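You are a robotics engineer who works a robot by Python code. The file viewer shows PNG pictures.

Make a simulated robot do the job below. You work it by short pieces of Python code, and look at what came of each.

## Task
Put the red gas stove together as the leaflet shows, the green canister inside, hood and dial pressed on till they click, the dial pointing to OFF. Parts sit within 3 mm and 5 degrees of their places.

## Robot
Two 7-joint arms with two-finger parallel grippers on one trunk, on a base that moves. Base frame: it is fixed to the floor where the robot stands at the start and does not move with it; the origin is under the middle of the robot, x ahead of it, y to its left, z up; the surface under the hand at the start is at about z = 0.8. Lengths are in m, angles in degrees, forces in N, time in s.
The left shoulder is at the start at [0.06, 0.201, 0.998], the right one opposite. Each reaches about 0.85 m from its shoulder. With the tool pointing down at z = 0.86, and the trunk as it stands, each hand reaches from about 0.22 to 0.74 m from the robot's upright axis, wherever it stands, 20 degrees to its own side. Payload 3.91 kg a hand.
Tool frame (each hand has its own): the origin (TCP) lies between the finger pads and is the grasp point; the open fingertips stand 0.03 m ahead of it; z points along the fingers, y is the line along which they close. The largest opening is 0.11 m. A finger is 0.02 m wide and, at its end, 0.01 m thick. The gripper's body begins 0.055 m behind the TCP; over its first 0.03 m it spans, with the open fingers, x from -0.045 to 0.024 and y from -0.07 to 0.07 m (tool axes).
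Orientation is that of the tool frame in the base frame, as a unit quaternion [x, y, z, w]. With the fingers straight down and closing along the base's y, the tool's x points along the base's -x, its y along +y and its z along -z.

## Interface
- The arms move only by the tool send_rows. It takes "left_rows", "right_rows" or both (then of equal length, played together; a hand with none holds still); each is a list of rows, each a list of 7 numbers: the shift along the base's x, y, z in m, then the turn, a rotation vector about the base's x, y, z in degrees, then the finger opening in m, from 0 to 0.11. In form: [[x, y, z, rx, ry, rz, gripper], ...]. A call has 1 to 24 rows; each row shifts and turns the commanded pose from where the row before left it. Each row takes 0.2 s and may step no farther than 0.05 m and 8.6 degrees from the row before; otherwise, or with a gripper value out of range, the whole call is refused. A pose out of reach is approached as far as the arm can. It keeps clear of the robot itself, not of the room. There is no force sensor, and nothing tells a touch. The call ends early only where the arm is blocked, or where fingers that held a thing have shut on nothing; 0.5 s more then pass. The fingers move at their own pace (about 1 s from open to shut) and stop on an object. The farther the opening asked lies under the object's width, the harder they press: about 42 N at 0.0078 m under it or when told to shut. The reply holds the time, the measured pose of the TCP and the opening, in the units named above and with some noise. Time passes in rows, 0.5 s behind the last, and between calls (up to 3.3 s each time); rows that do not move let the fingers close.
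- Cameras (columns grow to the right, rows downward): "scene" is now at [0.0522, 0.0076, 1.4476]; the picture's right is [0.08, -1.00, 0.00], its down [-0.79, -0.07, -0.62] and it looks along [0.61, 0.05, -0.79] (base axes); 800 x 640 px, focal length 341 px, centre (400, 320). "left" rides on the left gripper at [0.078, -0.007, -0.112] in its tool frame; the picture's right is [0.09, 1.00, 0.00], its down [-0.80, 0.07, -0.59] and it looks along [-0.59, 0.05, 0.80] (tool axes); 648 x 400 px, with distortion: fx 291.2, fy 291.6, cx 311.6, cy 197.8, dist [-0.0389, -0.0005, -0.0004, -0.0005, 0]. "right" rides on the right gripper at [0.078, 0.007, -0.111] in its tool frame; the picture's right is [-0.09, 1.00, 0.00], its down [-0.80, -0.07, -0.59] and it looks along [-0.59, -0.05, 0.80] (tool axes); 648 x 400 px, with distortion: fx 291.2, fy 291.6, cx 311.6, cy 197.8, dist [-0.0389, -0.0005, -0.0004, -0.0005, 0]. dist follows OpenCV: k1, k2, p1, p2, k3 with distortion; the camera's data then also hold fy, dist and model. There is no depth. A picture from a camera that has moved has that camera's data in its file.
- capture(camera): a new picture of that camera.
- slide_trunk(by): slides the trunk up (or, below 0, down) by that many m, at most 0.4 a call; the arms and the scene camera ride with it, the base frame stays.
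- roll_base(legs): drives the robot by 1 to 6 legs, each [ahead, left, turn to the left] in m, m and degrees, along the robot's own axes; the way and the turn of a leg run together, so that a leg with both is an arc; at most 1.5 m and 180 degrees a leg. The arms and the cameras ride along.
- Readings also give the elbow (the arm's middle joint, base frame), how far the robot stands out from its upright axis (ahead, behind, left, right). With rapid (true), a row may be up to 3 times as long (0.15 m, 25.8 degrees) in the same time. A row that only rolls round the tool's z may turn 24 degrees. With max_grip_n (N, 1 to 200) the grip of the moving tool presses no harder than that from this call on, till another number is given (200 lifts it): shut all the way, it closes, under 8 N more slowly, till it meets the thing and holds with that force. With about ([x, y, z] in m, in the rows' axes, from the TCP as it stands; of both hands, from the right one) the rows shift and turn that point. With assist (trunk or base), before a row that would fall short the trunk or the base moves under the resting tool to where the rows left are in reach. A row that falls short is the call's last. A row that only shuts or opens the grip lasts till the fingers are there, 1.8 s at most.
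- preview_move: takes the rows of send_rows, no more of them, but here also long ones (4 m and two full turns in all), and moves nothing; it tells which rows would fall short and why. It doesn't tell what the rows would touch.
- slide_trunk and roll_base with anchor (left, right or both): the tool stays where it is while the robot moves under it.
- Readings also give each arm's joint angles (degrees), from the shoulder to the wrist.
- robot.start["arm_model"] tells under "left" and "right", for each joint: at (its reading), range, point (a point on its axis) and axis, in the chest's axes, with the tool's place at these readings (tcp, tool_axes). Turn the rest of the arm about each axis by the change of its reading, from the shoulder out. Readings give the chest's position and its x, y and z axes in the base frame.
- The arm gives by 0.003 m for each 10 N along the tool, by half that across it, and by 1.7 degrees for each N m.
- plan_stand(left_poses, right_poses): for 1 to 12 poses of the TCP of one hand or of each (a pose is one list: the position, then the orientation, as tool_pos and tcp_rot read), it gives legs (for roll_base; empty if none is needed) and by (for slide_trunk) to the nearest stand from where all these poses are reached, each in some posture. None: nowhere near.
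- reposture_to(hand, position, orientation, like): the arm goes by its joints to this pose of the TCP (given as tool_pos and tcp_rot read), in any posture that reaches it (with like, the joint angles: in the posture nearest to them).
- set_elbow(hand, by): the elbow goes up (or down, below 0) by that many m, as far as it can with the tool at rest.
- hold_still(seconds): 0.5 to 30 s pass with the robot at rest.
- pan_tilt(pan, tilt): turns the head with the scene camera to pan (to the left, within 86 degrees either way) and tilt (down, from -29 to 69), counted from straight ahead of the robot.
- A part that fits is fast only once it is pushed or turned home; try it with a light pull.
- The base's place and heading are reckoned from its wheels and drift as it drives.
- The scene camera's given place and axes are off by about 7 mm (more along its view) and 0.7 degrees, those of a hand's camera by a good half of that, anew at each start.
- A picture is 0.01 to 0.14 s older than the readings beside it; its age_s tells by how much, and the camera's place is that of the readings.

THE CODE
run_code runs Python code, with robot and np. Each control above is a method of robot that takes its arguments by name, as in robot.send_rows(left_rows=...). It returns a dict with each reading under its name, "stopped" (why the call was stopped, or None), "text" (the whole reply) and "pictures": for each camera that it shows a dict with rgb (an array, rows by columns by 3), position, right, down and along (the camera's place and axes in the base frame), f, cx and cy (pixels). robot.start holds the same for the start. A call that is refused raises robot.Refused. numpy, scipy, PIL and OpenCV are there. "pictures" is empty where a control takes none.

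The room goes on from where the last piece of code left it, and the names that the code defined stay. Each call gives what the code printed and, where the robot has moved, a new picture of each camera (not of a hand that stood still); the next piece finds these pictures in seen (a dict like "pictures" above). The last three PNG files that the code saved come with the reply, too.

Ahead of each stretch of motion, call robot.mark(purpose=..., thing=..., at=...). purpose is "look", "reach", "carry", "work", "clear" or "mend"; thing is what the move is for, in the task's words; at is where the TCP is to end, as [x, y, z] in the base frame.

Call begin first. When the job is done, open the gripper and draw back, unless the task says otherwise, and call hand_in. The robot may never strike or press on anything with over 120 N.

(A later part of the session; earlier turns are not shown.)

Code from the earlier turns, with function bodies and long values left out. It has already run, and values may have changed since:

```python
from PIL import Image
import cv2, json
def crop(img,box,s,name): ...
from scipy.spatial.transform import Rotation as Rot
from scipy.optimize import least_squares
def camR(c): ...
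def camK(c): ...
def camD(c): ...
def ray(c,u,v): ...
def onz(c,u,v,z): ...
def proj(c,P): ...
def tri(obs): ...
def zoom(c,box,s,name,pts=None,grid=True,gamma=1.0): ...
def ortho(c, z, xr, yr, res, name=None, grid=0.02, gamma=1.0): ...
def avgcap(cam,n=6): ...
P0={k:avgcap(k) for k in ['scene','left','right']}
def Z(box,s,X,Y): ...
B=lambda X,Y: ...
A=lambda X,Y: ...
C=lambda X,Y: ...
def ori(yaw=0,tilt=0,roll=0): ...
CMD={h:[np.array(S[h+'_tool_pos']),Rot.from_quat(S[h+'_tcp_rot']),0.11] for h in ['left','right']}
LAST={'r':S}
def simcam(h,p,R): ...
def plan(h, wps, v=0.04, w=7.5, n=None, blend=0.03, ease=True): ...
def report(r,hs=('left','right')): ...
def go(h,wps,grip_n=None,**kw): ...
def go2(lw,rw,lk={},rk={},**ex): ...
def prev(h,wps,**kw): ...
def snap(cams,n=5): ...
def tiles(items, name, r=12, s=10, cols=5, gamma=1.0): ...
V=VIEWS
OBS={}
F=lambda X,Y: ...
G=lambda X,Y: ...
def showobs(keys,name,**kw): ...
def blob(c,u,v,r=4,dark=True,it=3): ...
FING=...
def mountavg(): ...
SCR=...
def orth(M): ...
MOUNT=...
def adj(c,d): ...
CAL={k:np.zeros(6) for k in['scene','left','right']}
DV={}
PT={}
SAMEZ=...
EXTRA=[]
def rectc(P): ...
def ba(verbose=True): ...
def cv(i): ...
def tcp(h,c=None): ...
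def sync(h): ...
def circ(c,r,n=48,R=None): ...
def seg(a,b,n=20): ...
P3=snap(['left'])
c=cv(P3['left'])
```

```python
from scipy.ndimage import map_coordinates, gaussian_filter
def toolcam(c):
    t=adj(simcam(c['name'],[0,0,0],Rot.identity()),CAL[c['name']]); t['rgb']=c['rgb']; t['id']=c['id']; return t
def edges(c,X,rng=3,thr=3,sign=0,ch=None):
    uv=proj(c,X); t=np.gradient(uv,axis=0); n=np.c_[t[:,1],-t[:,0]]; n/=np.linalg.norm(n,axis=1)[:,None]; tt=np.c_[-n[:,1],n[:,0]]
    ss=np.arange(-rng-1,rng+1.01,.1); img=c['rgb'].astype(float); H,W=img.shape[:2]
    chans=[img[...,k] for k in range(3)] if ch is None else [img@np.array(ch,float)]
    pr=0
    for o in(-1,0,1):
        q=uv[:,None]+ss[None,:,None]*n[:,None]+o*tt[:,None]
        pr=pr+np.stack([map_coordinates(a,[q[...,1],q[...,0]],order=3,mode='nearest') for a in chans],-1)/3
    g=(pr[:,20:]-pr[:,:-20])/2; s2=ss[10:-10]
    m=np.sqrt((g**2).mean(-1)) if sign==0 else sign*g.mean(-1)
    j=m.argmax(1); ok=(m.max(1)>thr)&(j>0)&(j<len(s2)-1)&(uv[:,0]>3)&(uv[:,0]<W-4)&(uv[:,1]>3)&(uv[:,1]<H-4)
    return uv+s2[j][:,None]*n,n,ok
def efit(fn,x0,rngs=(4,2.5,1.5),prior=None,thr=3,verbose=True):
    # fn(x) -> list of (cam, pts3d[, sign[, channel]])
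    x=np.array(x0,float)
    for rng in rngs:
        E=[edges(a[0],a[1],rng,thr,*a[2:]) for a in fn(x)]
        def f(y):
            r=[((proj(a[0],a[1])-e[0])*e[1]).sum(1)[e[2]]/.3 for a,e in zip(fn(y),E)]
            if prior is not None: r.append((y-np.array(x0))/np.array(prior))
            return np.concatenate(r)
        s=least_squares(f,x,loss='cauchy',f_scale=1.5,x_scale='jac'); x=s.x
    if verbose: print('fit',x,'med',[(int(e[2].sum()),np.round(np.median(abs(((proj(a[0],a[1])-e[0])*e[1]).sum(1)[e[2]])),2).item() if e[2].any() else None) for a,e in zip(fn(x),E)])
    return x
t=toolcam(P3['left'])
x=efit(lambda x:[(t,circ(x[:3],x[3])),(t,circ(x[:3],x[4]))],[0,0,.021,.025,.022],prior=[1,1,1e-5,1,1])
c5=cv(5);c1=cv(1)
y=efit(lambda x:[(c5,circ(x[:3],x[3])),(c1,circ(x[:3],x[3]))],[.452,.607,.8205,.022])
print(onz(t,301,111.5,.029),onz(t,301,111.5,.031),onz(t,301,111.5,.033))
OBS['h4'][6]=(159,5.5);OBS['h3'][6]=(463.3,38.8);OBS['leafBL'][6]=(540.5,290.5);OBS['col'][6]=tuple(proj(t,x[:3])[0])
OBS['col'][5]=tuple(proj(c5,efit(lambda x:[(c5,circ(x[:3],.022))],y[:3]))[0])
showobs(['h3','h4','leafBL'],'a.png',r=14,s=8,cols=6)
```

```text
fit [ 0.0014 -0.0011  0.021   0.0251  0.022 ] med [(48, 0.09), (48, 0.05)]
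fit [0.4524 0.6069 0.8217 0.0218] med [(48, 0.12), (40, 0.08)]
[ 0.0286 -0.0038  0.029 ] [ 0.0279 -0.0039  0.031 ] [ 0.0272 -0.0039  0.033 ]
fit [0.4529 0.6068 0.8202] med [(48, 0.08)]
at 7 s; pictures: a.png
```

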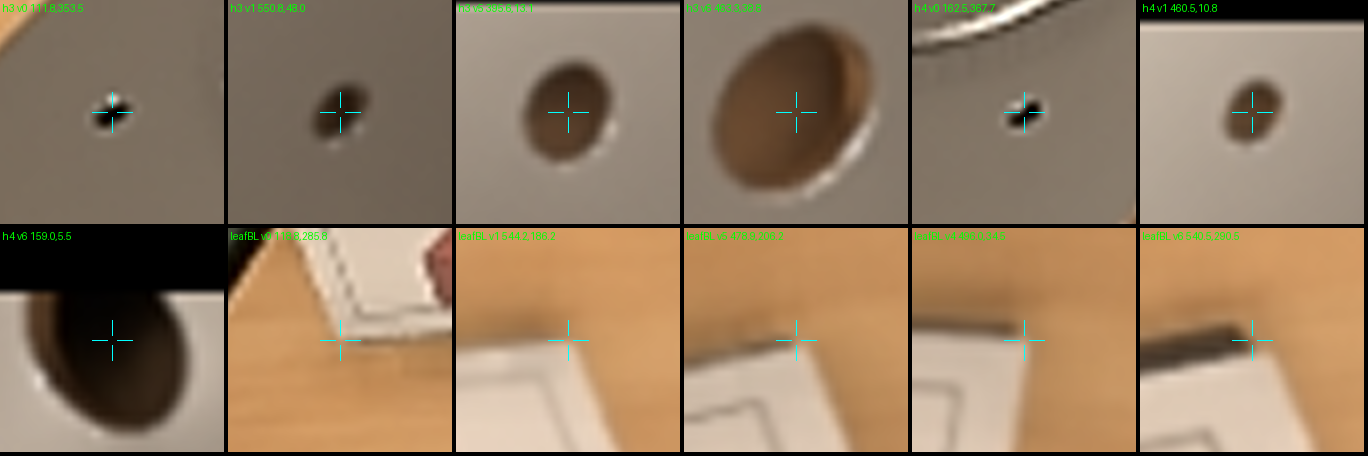

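```python
OBS['h3'][6]=(463.2,38.7);OBS['h4'][6]=(158.2,5.2);OBS['leafBL'][6]=(542.6,291.6)
def grip(h,g,n=None):
    ex={} if n is None else {'max_grip_n':n}
    r=robot.send_rows(**{h+'_rows':[[0,0,0,0,0,0,g]]},**ex); CMD[h][2]=g; report(r,[h]); return r
CMD['left'][0]=np.array([0.4536,0.6078,0.842])
go('left',[((0.4522,0.6069,0.8416),None,0.06)])
r=grip('left',0.0)
if 0.044<r['left_finger_gap']<0.052:
    robot.mark(purpose='carry',thing='top plate',at=[0.4915,0.2005,0.8905])
    go('left',[((0.4522,0.6069,0.95),None),((0.4915,0.2005,0.95),ori(11.65)),((0.4915,0.2005,0.925),None)],v=0.036,blend=0.03)
    P4=snap(['scene','left','right'])
```

```text
t 7.6 stopped: None
left [0.452  0.6078 0.844 ] err mm [-0.2  0.9  2.4] rot err [-0.01 -0.11  0.03] gap 0.06 q [37.0, 42.8, -12.0, 59.2, -6.3, 64.3, -53.4]
t 8.8 stopped: None
left [0.4521 0.6077 0.8441] err mm [-0.1  0.8  2.5] rot err [-0.01 -0.11  0.03] gap 0.0505 q [36.9, 42.8, -12.0, 59.2, -6.3, 64.4, -53.4]
t 12.6 stopped: None
left [0.4923 0.202  0.9268] err mm [0.8 1.5 1.8] rot err [-0.15  0.33 -0.4 ] gap 0.0505 q [-13.8, 30.4, -10.8, 92.2, -16.5, 60.5, 24.2]
view 7 scene
view 8 left
view 9 right
at 13 s; pictures: scene, left
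```

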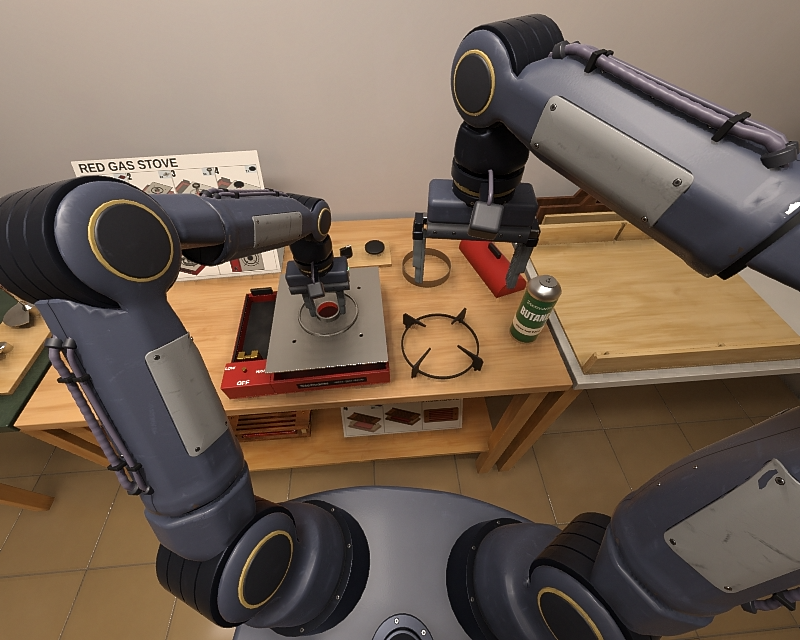

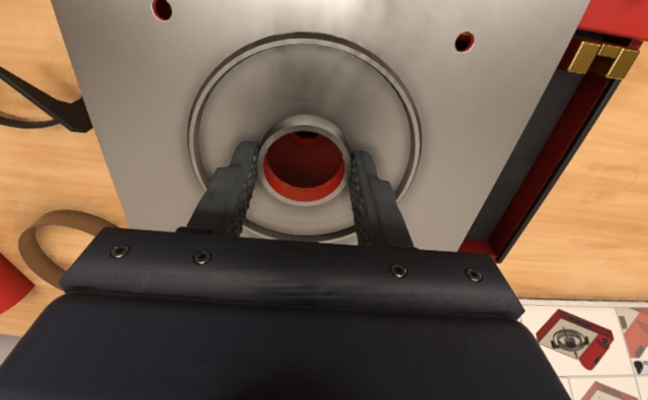

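```python
def pose(x): return Rot.from_euler('zyx',x[3:6],degrees=True) if False else Rot.from_euler('ZYX',x[3:6],degrees=True)
def rectedges(x,a,b,which=(0,1,2,3),n=30,f=(0.04,0.96)):
    C=pose(x).apply([[a,b,0],[a,-b,0],[-a,-b,0],[-a,b,0]])+x[:3]
    return [seg(C[i]+(C[(i+1)%4]-C[i])*f[0],C[i]+(C[(i+1)%4]-C[i])*f[1],n) for i in which]
def track(k,src,dst,r=7,sr=5):
    u,v=OBS[k][src]; a=cv2.getRectSubPix(V[src]['rgb'],(2*r+1,2*r+1),(float(u),float(v))); b=cv2.getRectSubPix(V[dst]['rgb'],(2*(r+sr)+1,)*2,(float(u),float(v)))
    m=cv2.matchTemplate(b,a,cv2.TM_CCOEFF_NORMED); j,i=np.unravel_index(m.argmax(),m.shape)
    if m.max()<0.96 or min(i,j)==0 or max(i,j)==2*sr: return None
    p,st,_=cv2.calcOpticalFlowPyrLK(V[src]['rgb'],V[dst]['rgb'],np.float32([[u,v]]),np.float32([[u+i-sr,v+j-sr]]),winSize=(2*r+1,)*2,maxLevel=0,flags=cv2.OPTFLOW_USE_INITIAL_FLOW)
    return tuple(map(float,p[0]))
def trackall(src,dst,skip=()):
    for k in OBS:
        if src in OBS[k] and k not in skip:
            p=track(k,src,dst)
            if p: OBS[k][dst]=p; print(k,np.round(np.array(p)-OBS[k][src],2),end='; ')
    print()
trackall(0,7);trackall(2,9)
for a,b in[(0,7),(2,9)]: print(V[a]['position'],V[b]['position'],V[a]['along'],V[b]['along'])
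zoom(V[7],(240,255,400,405),7,'a.png');zoom(V[9],(380,0,648,240),4.5,'b.png');zoom(V[8],(500,0,648,400),2.6,'c.png')
```

```text
bayFarL [0.01 0.31]; nearRbot [ 0.28 -0.13]; brassR [-0.2   0.18]; brassL [0.02 0.18]; boardR [-0.06 -0.02]; white [-0.1   0.04]; t1 [-0.04  0.  ]; t2 [-0.17  0.02]; t3 [0.01 0.13]; t4 [-0.17  0.08]; hoodc [-0.    0.01]; tablec [-0.02  0.05]; clipL [0.02 0.23]; 
shaft [-0.11  0.09]; nearRbot [0.12 0.09]; brassL [-0.05  0.27]; boardR [0.02 0.14]; t1 [ 0.12 -0.03]; t2 [ 0.11 -0.01]; t3 [0.11 0.  ]; t4 [ 0.16 -0.  ]; hoodc [-0.01  0.07]; tablec [ 0.07 -0.12]; 
[0.0522 0.0076 1.4476] [0.0528 0.0072 1.4476] [ 0.6132  0.0507 -0.7883] [ 0.6128  0.051  -0.7886]
[ 0.2956 -0.0428  1.2704] [ 0.2965 -0.0429  1.2693] [ 0.5917 -0.0529 -0.8044] [ 0.5894 -0.0518 -0.8061]
at 13 s; pictures: a.png, b.png, c.png
```

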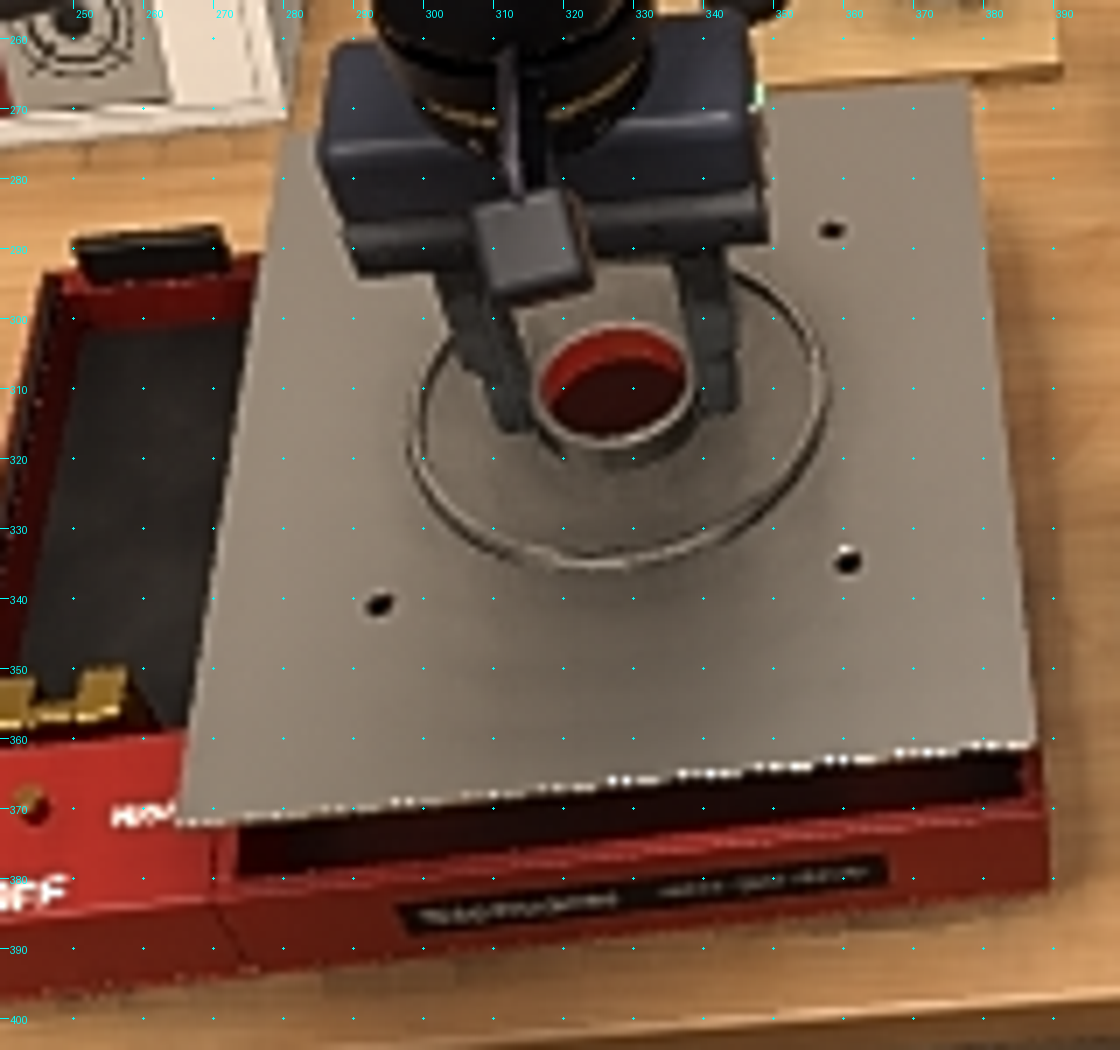

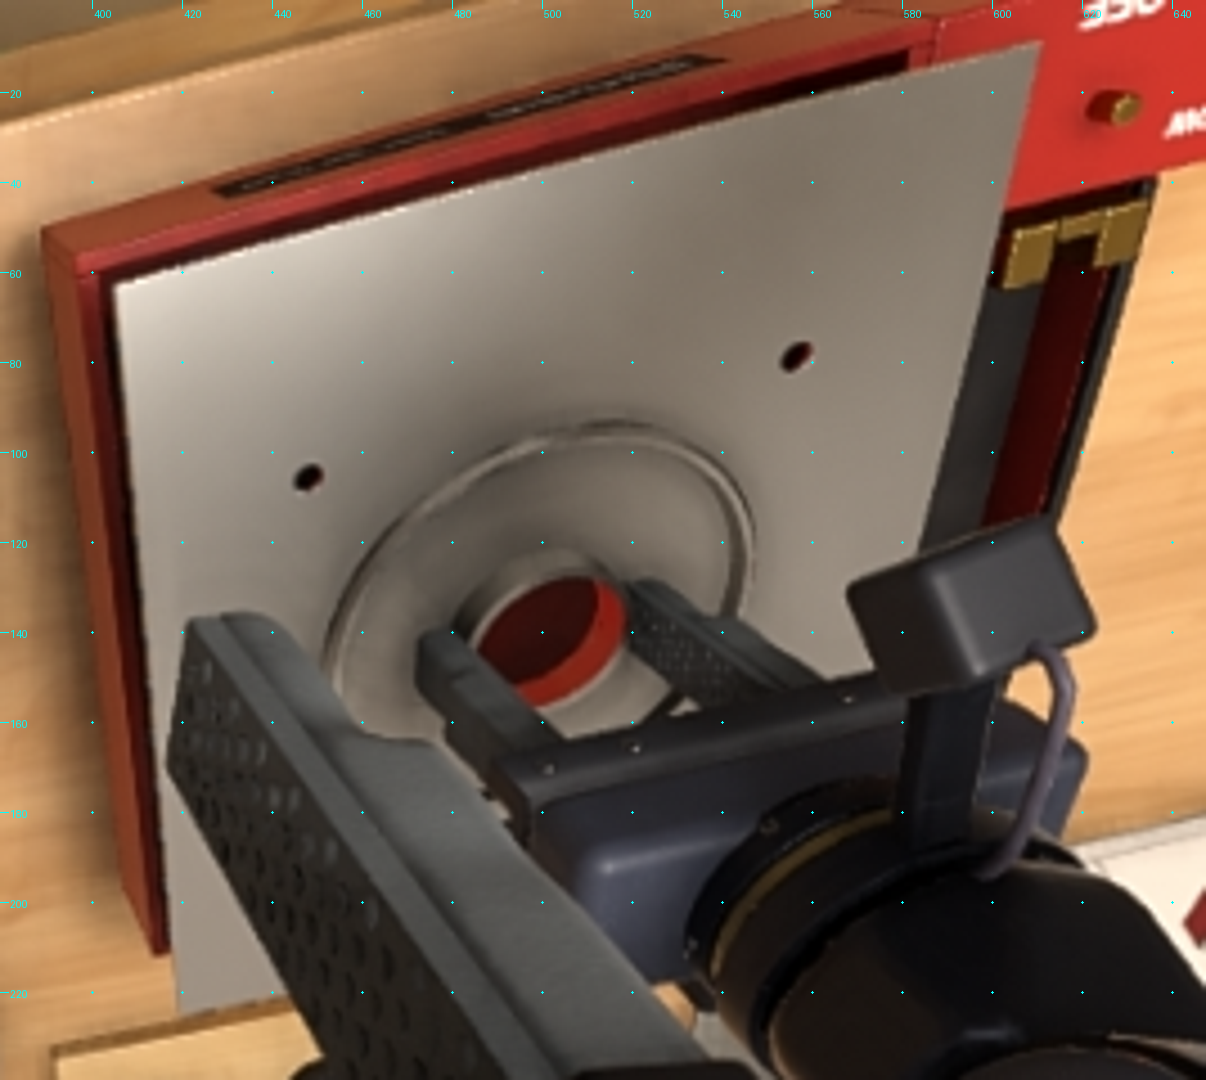

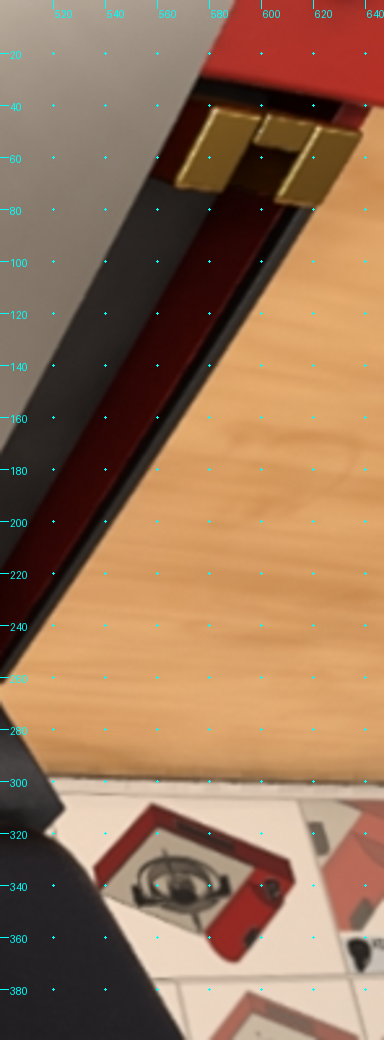

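```python
B=lambda X,Y:Z((380,0),4.5,X,Y);A=lambda X,Y:Z((240,255),7,X,Y);C=lambda X,Y:Z((500,0),2.6,X,Y)
OBS['brassR'][8]=C(175,186);OBS['brassL'][8]=C(320,207)
OBS['g3']={7:A(379,604),9:B(796,356),8:(464.5,41.5)};OBS['g4']={7:A(848,561),9:B(308,477),8:(161.8,8.3)}
SAMEZ[0]=['h1','h2','h3','h4','c1','c2']
for c in V: c['loose']=1.7 if c['name']!='scene' else 1
ba(False)
c0,c1,c2,c7,c9=cv(0),cv(1),cv(2),cv(7),cv(9)
RG=[0,1,0]
def fb(x):
    y=np.r_[x[:4],0,0];e=rectedges(y,x[4],x[5])
    return [(c0,e[0],0,RG),(c0,e[1],0,RG),(c0,e[2]),(c2,e[0][:9],0,RG),(c2,e[1]),(c2,e[2]),(c1,e[0][:12],0,RG),(c1,e[3][10:]),(c2,e[3][8:])]
XB=efit(fb,[.4917,.2006,.8565,11.7,.134,.117],rngs=(1.5,1.2,1),prior=[1,1,.001,9,1,1],thr=2)
def fp(x):
    e=rectedges(x,x[6],x[7]);R=pose(x)
    return [(c7,e[0][-8:]),(c7,e[1]),(c7,e[3]),(c9,e[1][15:]),(c9,e[2]),(c9,e[3][:12])]+[(cc,circ(x[:3]+R.apply([-.067,s*.067,0]),.004,12,R)) for s in(1,-1) for cc in(c7,c9)]+[(c7,circ(x[:3]+R.apply([0,0,.01]),.022,24,R))]
XP=efit(fp,[.492,.201,.894,11.7,0,0,.134,.116],rngs=(2.5,1.5,1),prior=[1,1,1,9,9,9,.001,.001])
t=toolcam(V[8])
def fq(x):
    e=rectedges(x,.134,x[6],f=(.25,.7));R=pose(x)
    return [(t,e[1]),(t,e[3])]+[(t,circ(x[:3]+R.apply([.067,s*.067,0]),.0043,24,R)) for s in(1,-1)]+[(t,circ(x[:3]+R.apply([0,0,-.01]),.022,24,R))]
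XQ=efit(fq,[0,0,.032,0,0,0,.116])
print(tcp('left')[::2],DV[8])
```

```text
cost 52.490978553714534 tool [ 0.0092  0.0296  0.0005 -0.      0.0213 -0.0623  0.047   0.0259]
scene [ -0.4   0.2 -13.3] [-0.12  0.13  0.13] sd [1.3 1.7 1.6] [0.14 0.1  0.09]
left [ 4.5 -0.1 -2.8] [-0.14 -0.01  0.43] sd [0.2 0.6 1.2] [0.15 0.07 0.06]
right [-0.3 -2.3  7.9] [ 0.31 -0.18  0.37] sd [0.3 0.6 1.1] [0.14 0.09 0.07]
fit [ 0.4916  0.2008  0.8559 11.6565  0.1348  0.1173] med [(25, 0.2), (26, 0.2), (30, 0.4), (9, 0.3), (29, 0.1), (30, 0.1), (12, 0.1), (20, 0.1), (22, 0.1)]
fit [ 0.4924  0.2001  0.8939 11.3007 -0.0616 -0.1669  0.1347  0.1163] med [(8, 0.48), (30, 0.1), (30, 0.11), (15, 0.22), (30, 0.1), (12, 0.03), (12, 0.35), (12, 0.24), (12, 0.4), (12, 0.15), (24, 0.39)]
fit [ 0.0001 -0.0001  0.0323  0.0688  0.0334 -0.2795  0.1156] med [(29, 0.1), (29, 0.01), (24, 0.33), (16, 0.4), (24, 0.4)]
(array([0.4925, 0.2015, 0.9267]), array([0.4926, 0.2009, 0.9266])) [-0.0004 -0.0005  0.0002 -0.0002  0.0009 -0.0005]
at 13 s; pictures: none, as the robot has not moved
```

```python
p=CMD['left'][0]+[-.0008,.0005,0]
go('left',[(p+[0,0,-.018],ori(11.95)),(p+[0,0,-.036],None)],v=0.012)
P5=snap(['scene','left','right'])
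def like(c,ref):
    o=cv(ref);o['rgb']=c['rgb'];o['id']=c['id'];return o
c7,c9=like(P5['scene'],7),like(P5['right'],9)
XP=efit(fp,[.4916,.2008,.8585,11.7,0,0,.1347,.1163],rngs=(2,1.5,1),prior=[1,1,1,9,9,9,.0003,.0003])
t=toolcam(P5['left']);XQ=efit(fq,[0,0,.032,0,0,0,.116])
zoom(c7,(240,255,400,405),7,'a.png');zoom(c9,(380,0,648,240),4.5,'b.png')
```

```text
t 14.0 stopped: None
left [0.49   0.2002 0.8931] err mm [-0.7 -0.8  4.1] rot err [ 0.    0.   -0.36] gap 0.0505 q [-12.9, 33.1, -11.4, 95.0, -17.0, 54.6, 25.1]
view 10 scene
view 11 left
view 12 right
fit [ 0.491   0.2005  0.8586 11.8308  0.194   0.1659  0.1345  0.1162] med [(8, 0.09), (29, 0.11), (30, 0.1), (15, 0.1), (30, 0.09), (12, 0.13), (12, 0.45), (12, 0.25), (12, 0.3), (12, 0.25), (24, 0.45)]
fit [-0.     -0.0001  0.0323  0.0544 -0.0461 -0.1839  0.1156] med [(29, 0.11), (29, 0.01), (24, 0.27), (16, 0.67), (24, 0.3)]
at 14 s; pictures: scene, left, a.png, b.png
```

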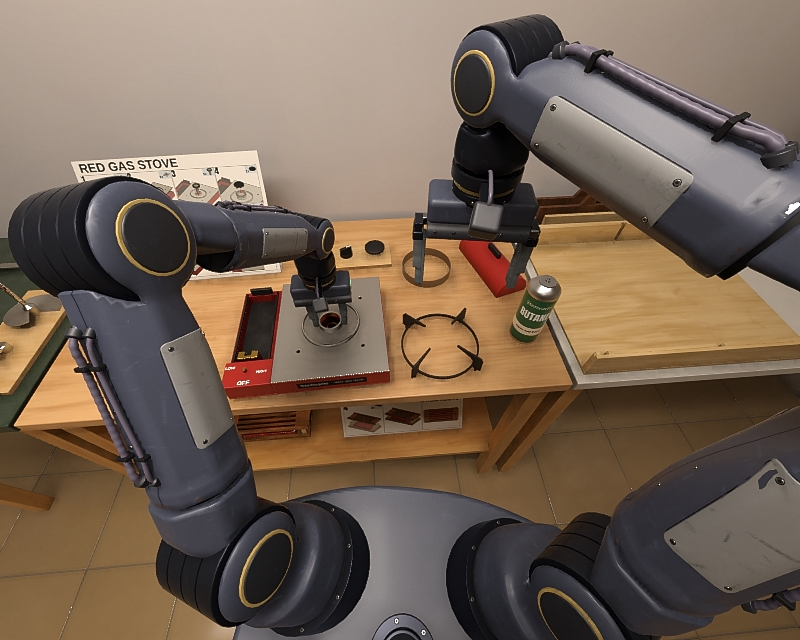

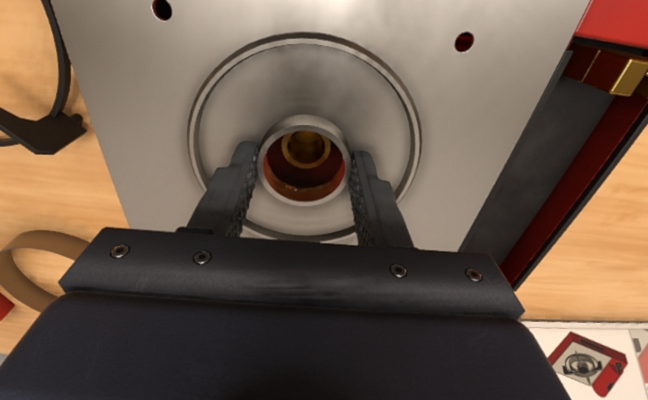

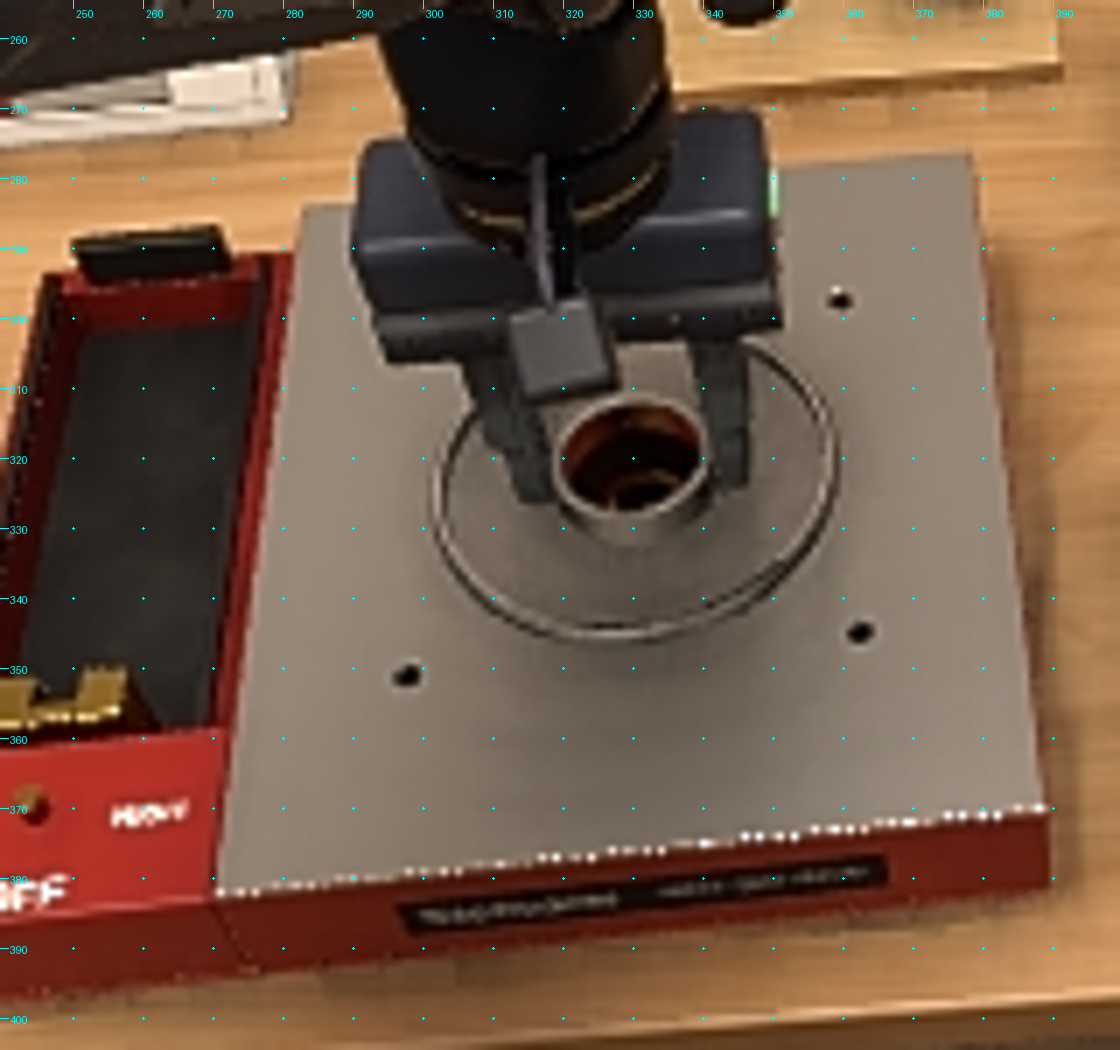

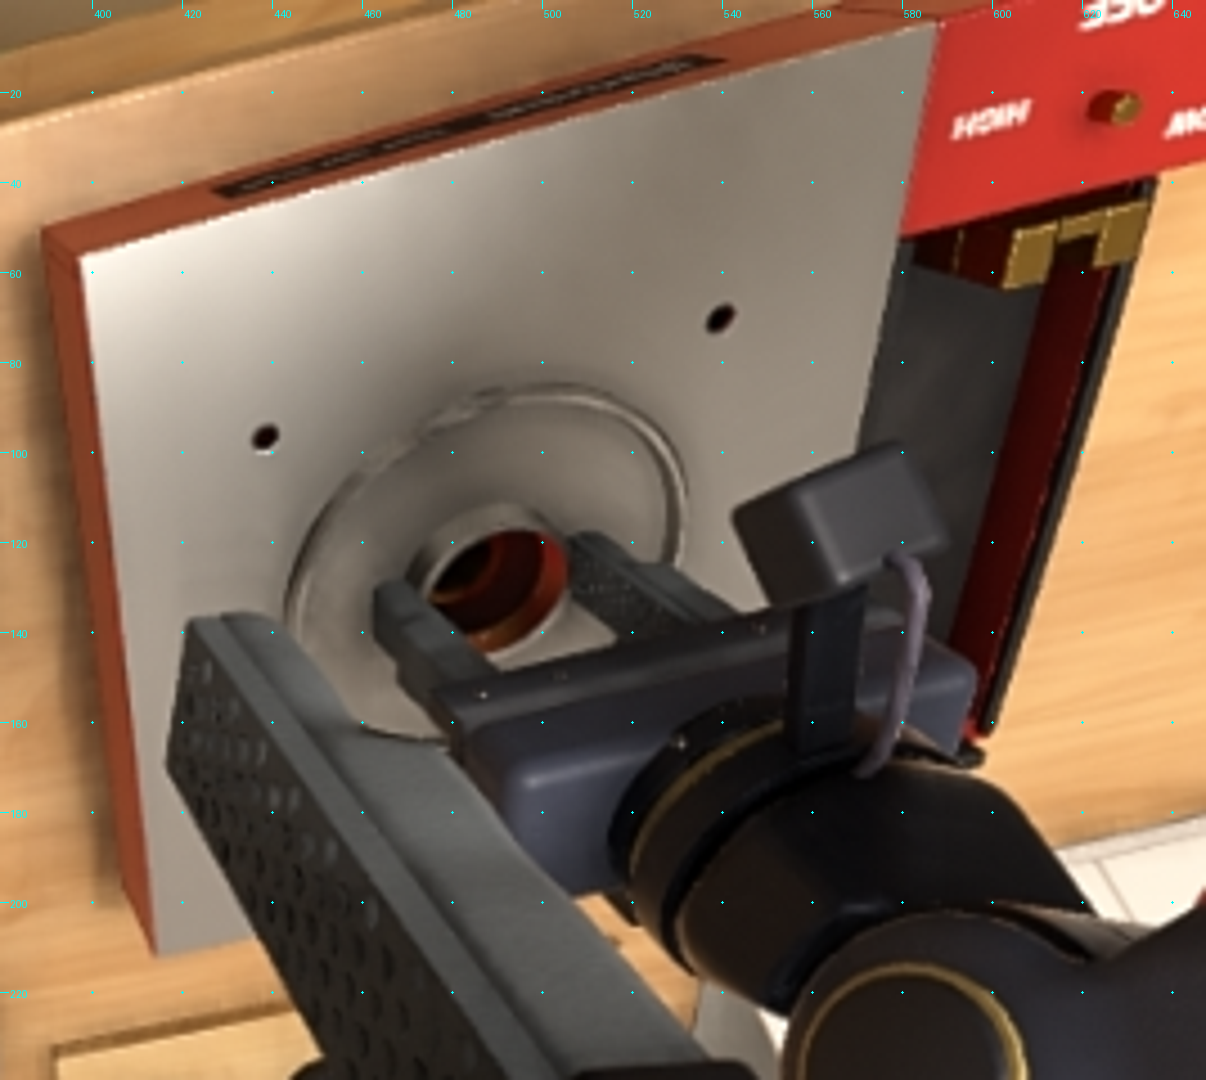

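```python
c0,c2,c4=cv(0),cv(2),cv(4)
zoom(V[0],(390,225,580,390),6,'a.png');zoom(V[0],(290,220,400,280),10,'b.png',gamma=.7);zoom(V[3],(160,380,580,640),3,'c.png',gamma=.7)
print('cap',onz(c0,374.5,246.5,.82),'ring',onz(c0,427,265,.825),'hood',onz(c0,494.5,250,.875),'can',onz(c0,524,330,.8),onz(c0,548,279,.98))
for z in(.1,.15,.2,.25,.3,.35): print(z,'shelf',onz(c0,480,449,z),onz(c0,300,463,z),'base',onz(c0,390,486,z),onz(c0,300,497,z),onz(c0,520,517,z))
print(LAST['r']['text'])
```

```text
cap [0.8017 0.146  0.82  ] ring [ 0.7323 -0.0062  0.825 ] hood [ 0.7495 -0.1769  0.875 ] can [ 0.5531 -0.2467  0.8   ] [ 0.5443 -0.2412  0.98  ]
0.1 shelf [ 0.4945 -0.2671  0.1   ] [0.3826 0.4184 0.1   ] base [0.3322 0.0688 0.1   ] [0.268  0.3872 0.1   ] [ 0.2725 -0.3924  0.1   ]
0.15 shelf [ 0.4779 -0.257   0.15  ] [0.3702 0.4032 0.15  ] base [0.3215 0.0665 0.15  ] [0.2598 0.3732 0.15  ] [ 0.2641 -0.3777  0.15  ]
0.2 shelf [ 0.4614 -0.2469  0.2   ] [0.3577 0.3881 0.2   ] base [0.3109 0.0642 0.2   ] [0.2515 0.3592 0.2   ] [ 0.2557 -0.363   0.2   ]
0.25 shelf [ 0.4448 -0.2368  0.25  ] [0.3452 0.373  0.25  ] base [0.3003 0.062  0.25  ] [0.2433 0.3453 0.25  ] [ 0.2473 -0.3483  0.25  ]
0.3 shelf [ 0.4282 -0.2267  0.3   ] [0.3328 0.3578 0.3   ] base [0.2897 0.0597 0.3   ] [0.235  0.3313 0.3   ] [ 0.2389 -0.3335  0.3   ]
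0.35 shelf [ 0.4116 -0.2166  0.35  ] [0.3203 0.3427 0.35  ] base [0.2791 0.0575 0.35  ] [0.2268 0.3173 0.35  ] [ 0.2304 -0.3188  0.35  ]
time: 14.0
left_tool_pos: [0.49, 0.2002, 0.8931]
left_tcp_rot: [-0.101, 0.995, 0.0, 0.0]
left_finger_gap: 0.0505
left_joint angles: [-12.9, 33.1, -11.4, 95.0, -17.0, 54.6, 25.1]
left_elbow: [0.2396, 0.2598, 1.2775]
right_tool_pos: [0.3743, -0.0495, 1.1593]
right_tcp_rot: [0.0, 1.0, 0.0, -0.001]
right_finger_gap: 0.11
right_joint angles: [-35.9, 17.5, 6.5, 78.2, -16.8, 98.0, 42.0]
right_elbow: [0.1423, -0.2563, 1.3208]
left joints allow a turn about the tool's z of: [220.0, -210.0]
trunk travel left (down, up): [-0.442, 0.148]
robot x, y, heading: [-0.0034, -0.0013, -0.1]
stands out: [0.54, 0.287, 0.321, 0.333]
chest position: [0.0022, -0.0002, 0.9986]
chest axes: [[1.0, 0.0, -0.0018], [0.0, 1.0, -0.0002], [0.0018, 0.0002, 1.0]]
head pan, tilt: [4.8, 51.9]
at 14 s; pictures: a.png, b.png, c.png
```

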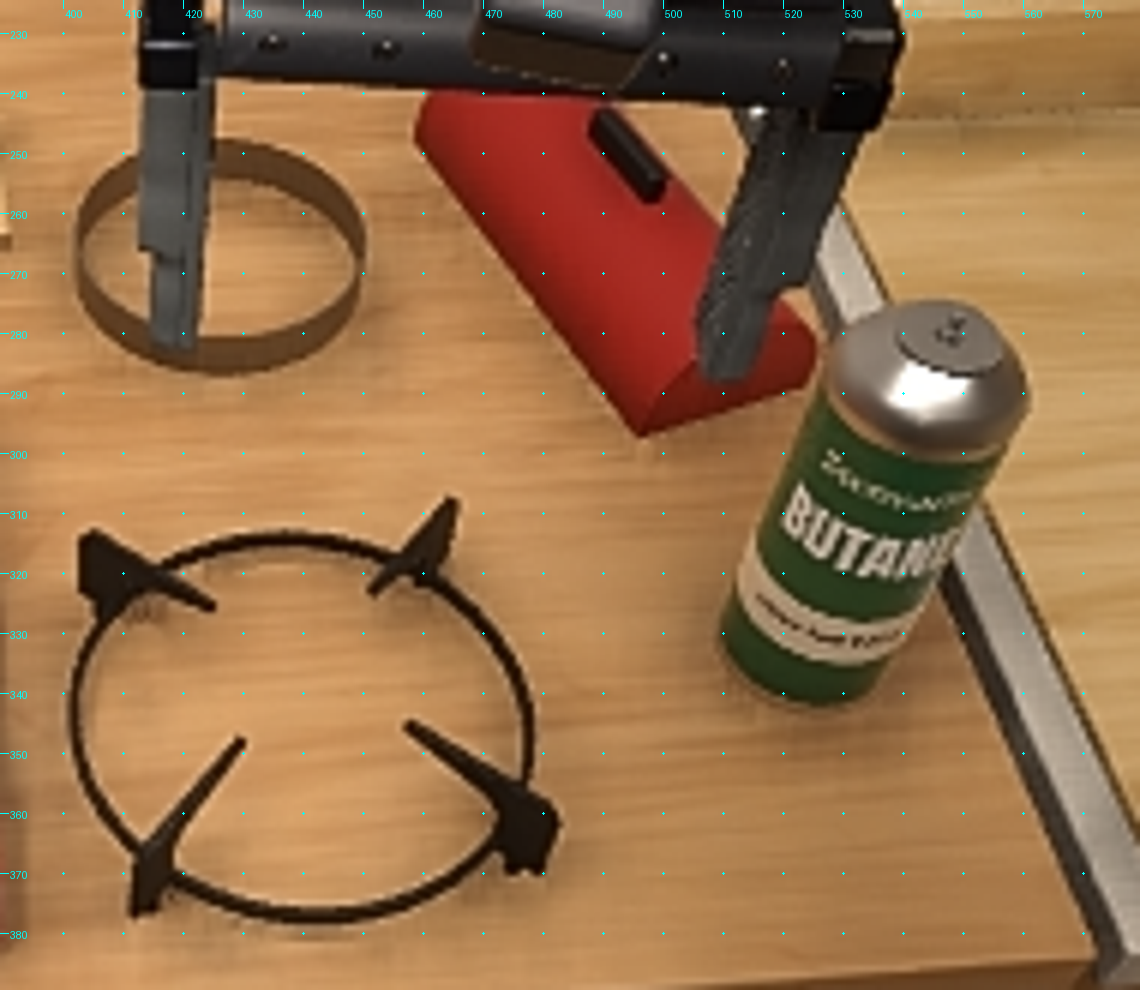

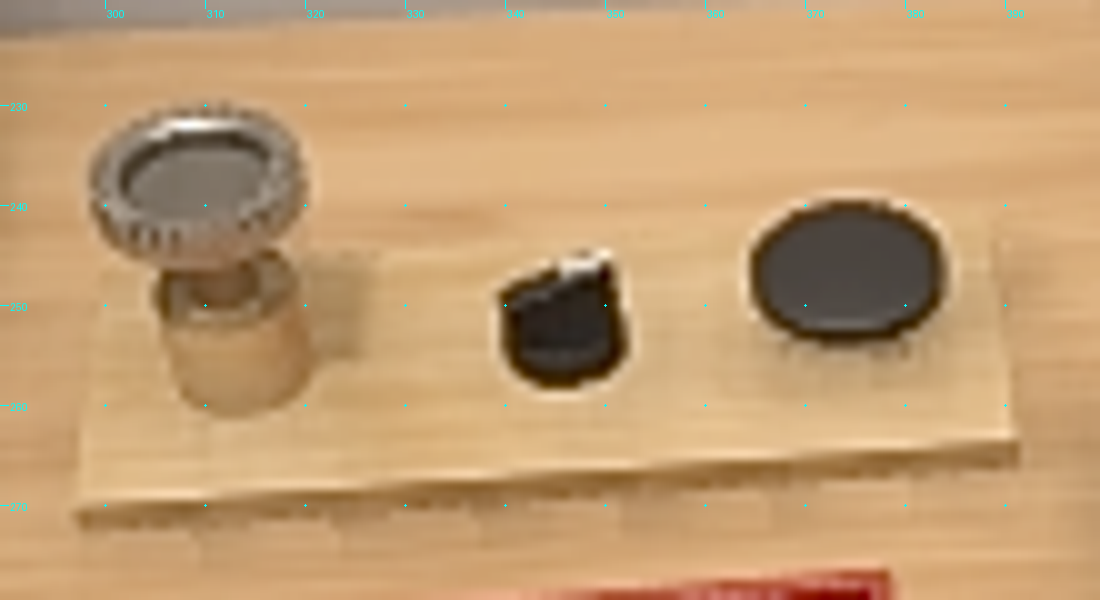

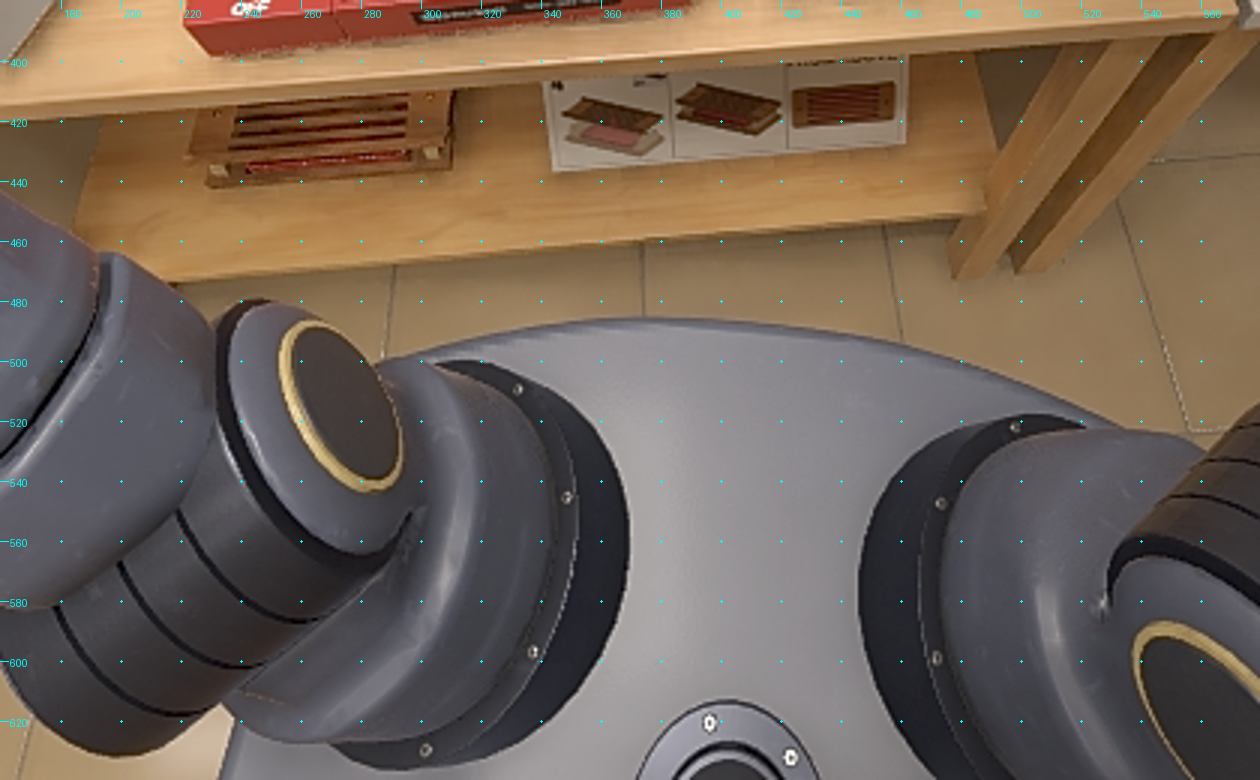

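```python
robot.mark(purpose='clear',thing='top plate',at=[0.62,0.235,0.99])
p=CMD['left'][0].copy()
grip('left',0.07)
go('left',[(p+[0,0,.06],None,0.08),((0.62,0.235,0.99),ori(3),0.085)])
P6=snap(['scene','left','right'])
robot.mark(purpose='reach',thing='burner',at=[0.757,0.311,0.895])
b0=LAST['r']['robot x, y, heading']
r=robot.roll_base(legs=[[0.083,0.076,0]])
b1=r['robot x, y, heading'];print(b0,b1)
Rz=Rot.from_euler('z',b1[2]-b0[2],degrees=True)
for h in CMD: CMD[h][0]=Rz.apply(CMD[h][0]-[b0[0],b0[1],0])+[b1[0],b1[1],0]; CMD[h][1]=Rz*CMD[h][1]
report(r);print(r['text'])
P7=snap(['scene','left','right'])
```

```text
t 14.7 stopped: None
left [0.4895 0.2009 0.8912] err mm [-1.2 -0.1  2.2] rot err [ 0.11  0.01 -0.36] gap 0.0697 q [-12.9, 33.2, -11.4, 95.2, -17.1, 54.4, 25.2]
t 17.2 stopped: None
left [0.6181 0.2357 0.9892] err mm [-1.9  0.7 -0.8] rot err [-0.11 -0.23 -0.02] gap 0.0843 q [-7.1, 46.9, -8.0, 49.5, -14.2, 84.4, 5.9]
view 13 scene
view 14 left
view 15 right
[-0.0034, -0.0013, -0.1] [0.0835, 0.0744, 0.3]
t 18.7 stopped: None
left [0.7011 0.3111 0.991 ] err mm [-4.1 -3.9  1. ] rot err [-0.11 -0.12 -0.42] gap 0.0843 q [-7.1, 47.0, -8.0, 49.3, -14.1, 84.5, 6.0]
right [0.4581 0.0261 1.1589] err mm [-3.  -2.3 -0.3] rot err [-0.11  0.11 -0.29] gap 0.11 q [-35.9, 17.5, 6.5, 78.2, -16.8, 98.0, 42.0]
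time: 18.7
left_tool_pos: [0.7011, 0.3111, 0.991]
left_tcp_rot: [-0.026, 1.0, -0.001, 0.001]
left_finger_gap: 0.0843
left_joint angles: [-7.1, 47.0, -8.0, 49.3, -14.1, 84.5, 6.0]
left_elbow: [0.3884, 0.3267, 1.2268]
right_tool_pos: [0.4581, 0.0261, 1.1589]
right_tcp_rot: [-0.001, 1.0, -0.001, -0.002]
right_finger_gap: 0.11
right_joint angles: [-35.9, 17.5, 6.5, 78.2, -16.8, 98.0, 42.0]
right_elbow: [0.2229, -0.1807, 1.3213]
trunk travel left (down, up): [-0.442, 0.148]
robot x, y, heading: [0.0835, 0.0744, 0.3]
stands out: [0.664, 0.287, 0.312, 0.333]
chest position: [0.0845, 0.0746, 0.9976]
chest axes: [[1.0, 0.0028, -0.0024], [-0.0028, 1.0, -0.0005], [0.0024, 0.0005, 1.0]]
head pan, tilt: [4.8, 51.9]
view 16 scene
view 17 left
view 18 right
at 19 s; pictures: scene, right, left
```

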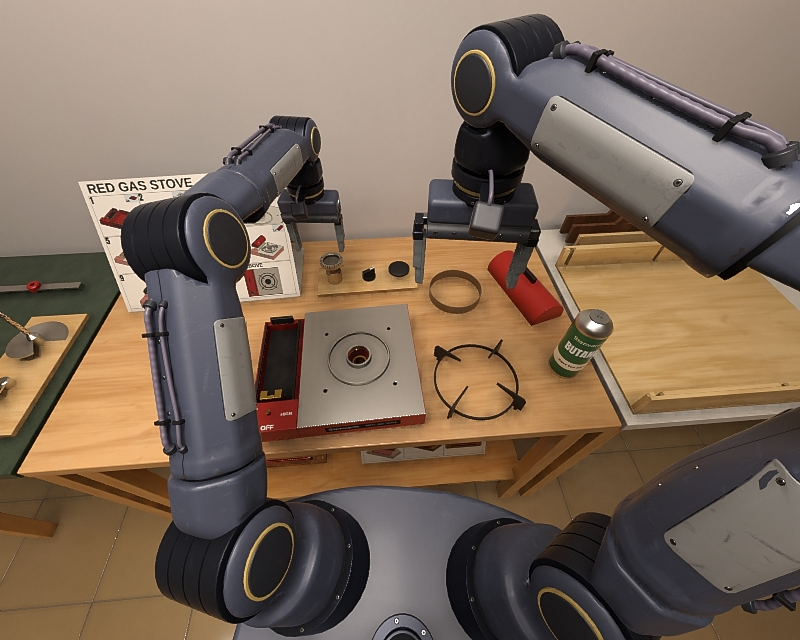

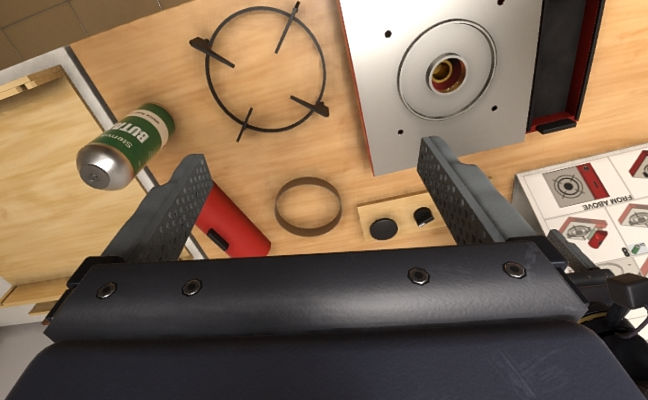

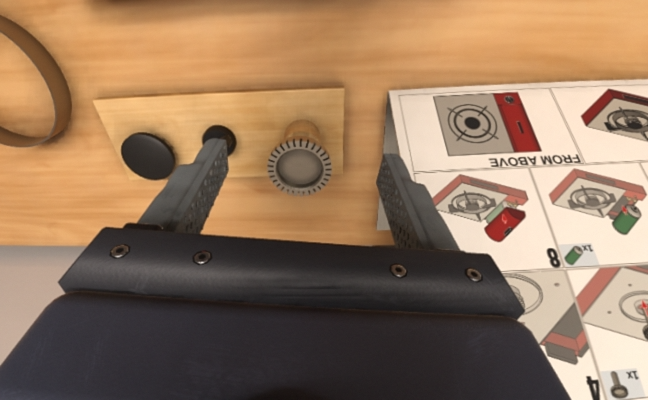

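```python
for c in V: c['loose']=1.7 if c['name']!='scene' else 1
def warptrack(k,src,dst,r=8,sr=7,P=None,nrm=(0,0,1)):
    # match the patch round a point, warped by a plane through it
    a,b=cv(src),cv(dst); P=PT[k] if P is None else P; nrm=np.array(nrm,float)
    o,d=ray(a,*OBS[k][src]); P=o+d*np.dot(P-o,nrm)/np.dot(d,nrm)
    u,v=proj(b,P)[0]; H,W=b['rgb'].shape[:2]
    if not(r<u<W-r and r<v<H-r) or np.dot(P-b['position'],b['along'])<0.03: return None
    g=np.arange(-r,r+.01,.25);U,Wv=np.meshgrid(u+g,v+g)
    q=cv2.undistortPoints(np.c_[U.ravel(),Wv.ravel()][:,None],camK(b),camD(b))[:,0]; D=np.c_[q,np.ones(len(q))]@camR(b)
    X=b['position']+D*(np.dot(P-b['position'],nrm)/(D@nrm))[:,None]; uv=proj(a,X).astype(np.float32)
    T=cv2.remap(a['rgb'],uv[:,0].reshape(U.shape),uv[:,1].reshape(U.shape),cv2.INTER_CUBIC,borderMode=cv2.BORDER_REPLICATE)
    g=np.arange(-r-sr,r+sr+.01,.25);U,Wv=np.meshgrid(u+g,v+g); I=cv2.remap(b['rgb'],U.astype(np.float32),Wv.astype(np.float32),cv2.INTER_CUBIC,borderMode=cv2.BORDER_REPLICATE)
    m=cv2.matchTemplate(I,T,cv2.TM_CCOEFF_NORMED); j,i=np.unravel_index(m.argmax(),m.shape)
    return (u+i/4-sr,v+j/4-sr),m.max(),(i/4-sr,j/4-sr)
STATIC=['shaft','bayFarL','brassR','brassL','leafBL','leafBR','boardL','boardR','lfburn','tablec','clipL','clipR']
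LN=np.array([-.86,-.19,.47])
def auto(dst,keys,thr=.85,**kw):
    got=[]
    for k in keys:
        res=[warptrack(k,s,dst,nrm=LN if k.startswith('l') else (0,0,1),**kw) for s in list(OBS[k]) if s!=dst]; res=[a for a in res if a]
        if res:
            a=max(res,key=lambda a:a[1])
            if a[1]>thr and max(map(abs,a[2]))<kw.get('sr',7): OBS[k][dst]=a[0]; got.append((V[dst],*a[0],k)); print(k,round(a[1],2),np.array(a[2]),end='; ')
    print('<-',dst); return got
ks=STATIC+['white','burner','t1','t2','t3','t4','hoodc']
g=[]
for d in(13,14,15): g+=auto(d,ks,sr=3)
tiles(g,'a.png',r=9,s=8,cols=9);g=[]
for d in(16,17,18): g+=auto(d,ks)
tiles(g,'b.png',r=9,s=8,cols=9)
Image.fromarray(V[14]['rgb']).save('c.png')
```

```text
bayFarL 0.97 [0.25 0.  ]; brassR 0.96 [0.25 0.  ]; leafBL 0.98 [0. 0.]; leafBR 0.93 [0. 0.]; boardL 0.97 [0. 0.]; boardR 0.99 [0. 0.]; tablec 1.0 [0. 0.]; clipL 1.0 [0. 0.]; clipR 0.99 [0. 0.]; burner 0.97 [0. 0.]; t1 1.0 [0. 0.]; t2 1.0 [0. 0.]; t3 1.0 [0. 0.]; t4 1.0 [0. 0.]; hoodc 1.0 [0. 0.]; <- 13
bayFarL 0.93 [2.25 1.25]; leafBR 0.92 [1.   0.75]; lfburn 0.99 [1.   0.75]; clipL 0.95 [0.25 1.5 ]; white 0.87 [0.75 1.  ]; <- 14
shaft 0.99 [ 0.  -0.5]; brassR 0.98 [ 0.5  -0.75]; brassL 1.0 [-0.25 -0.5 ]; leafBR 0.95 [ 0.25 -0.5 ]; boardR 0.99 [ 0.   -0.75]; lfburn 0.99 [ 0.25 -0.5 ]; tablec 1.0 [ 0.   -0.75]; clipL 0.99 [ 0.25 -0.5 ]; clipR 1.0 [ 0.25 -0.5 ]; t1 1.0 [ 0.  -0.5]; t2 1.0 [ 0.25 -0.5 ]; t3 1.0 [ 0.   -0.75]; t4 1.0 [ 0.  -0.5]; hoodc 1.0 [ 0.   -0.75]; <- 15
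bayFarL 0.97 [0.25 0.75]; brassR 0.95 [0.25 0.25]; leafBL 0.97 [-0.25  0.75]; leafBR 0.95 [0.   0.25]; boardL 0.91 [0.25 0.25]; lfburn 0.94 [0.  0.5]; tablec 0.95 [ 0.25 -0.25]; clipL 0.96 [-0.5  0. ]; clipR 0.97 [-2.    0.75]; white 0.97 [-0.25  0.25]; t1 0.96 [0.25 0.25]; t2 0.97 [0.5  0.25]; t3 0.96 [0.25 0.5 ]; t4 0.93 [ 0.75 -0.75]; hoodc 0.99 [0.25 0.5 ]; <- 16
brassL 0.9 [-0.75 -4.25]; leafBR 0.96 [-0.75 -2.75]; lfburn 1.0 [-1.   -3.25]; <- 17
bayFarL 0.94 [-0.75  5.75]; leafBR 0.96 [0.5  0.25]; boardR 0.95 [ 0.25 -0.25]; lfburn 0.99 [0.75 0.25]; tablec 0.95 [0.75 0.25]; clipL 0.95 [1. 1.]; clipR 0.98 [0.75 0.  ]; white 0.96 [-0.25  1.  ]; t1 0.96 [1.5 0.5]; t2 0.98 [0.75 0.  ]; t3 0.97 [1. 1.]; t4 0.95 [0.75 0.  ]; <- 18
at 19 s; pictures: a.png, b.png, c.png
```

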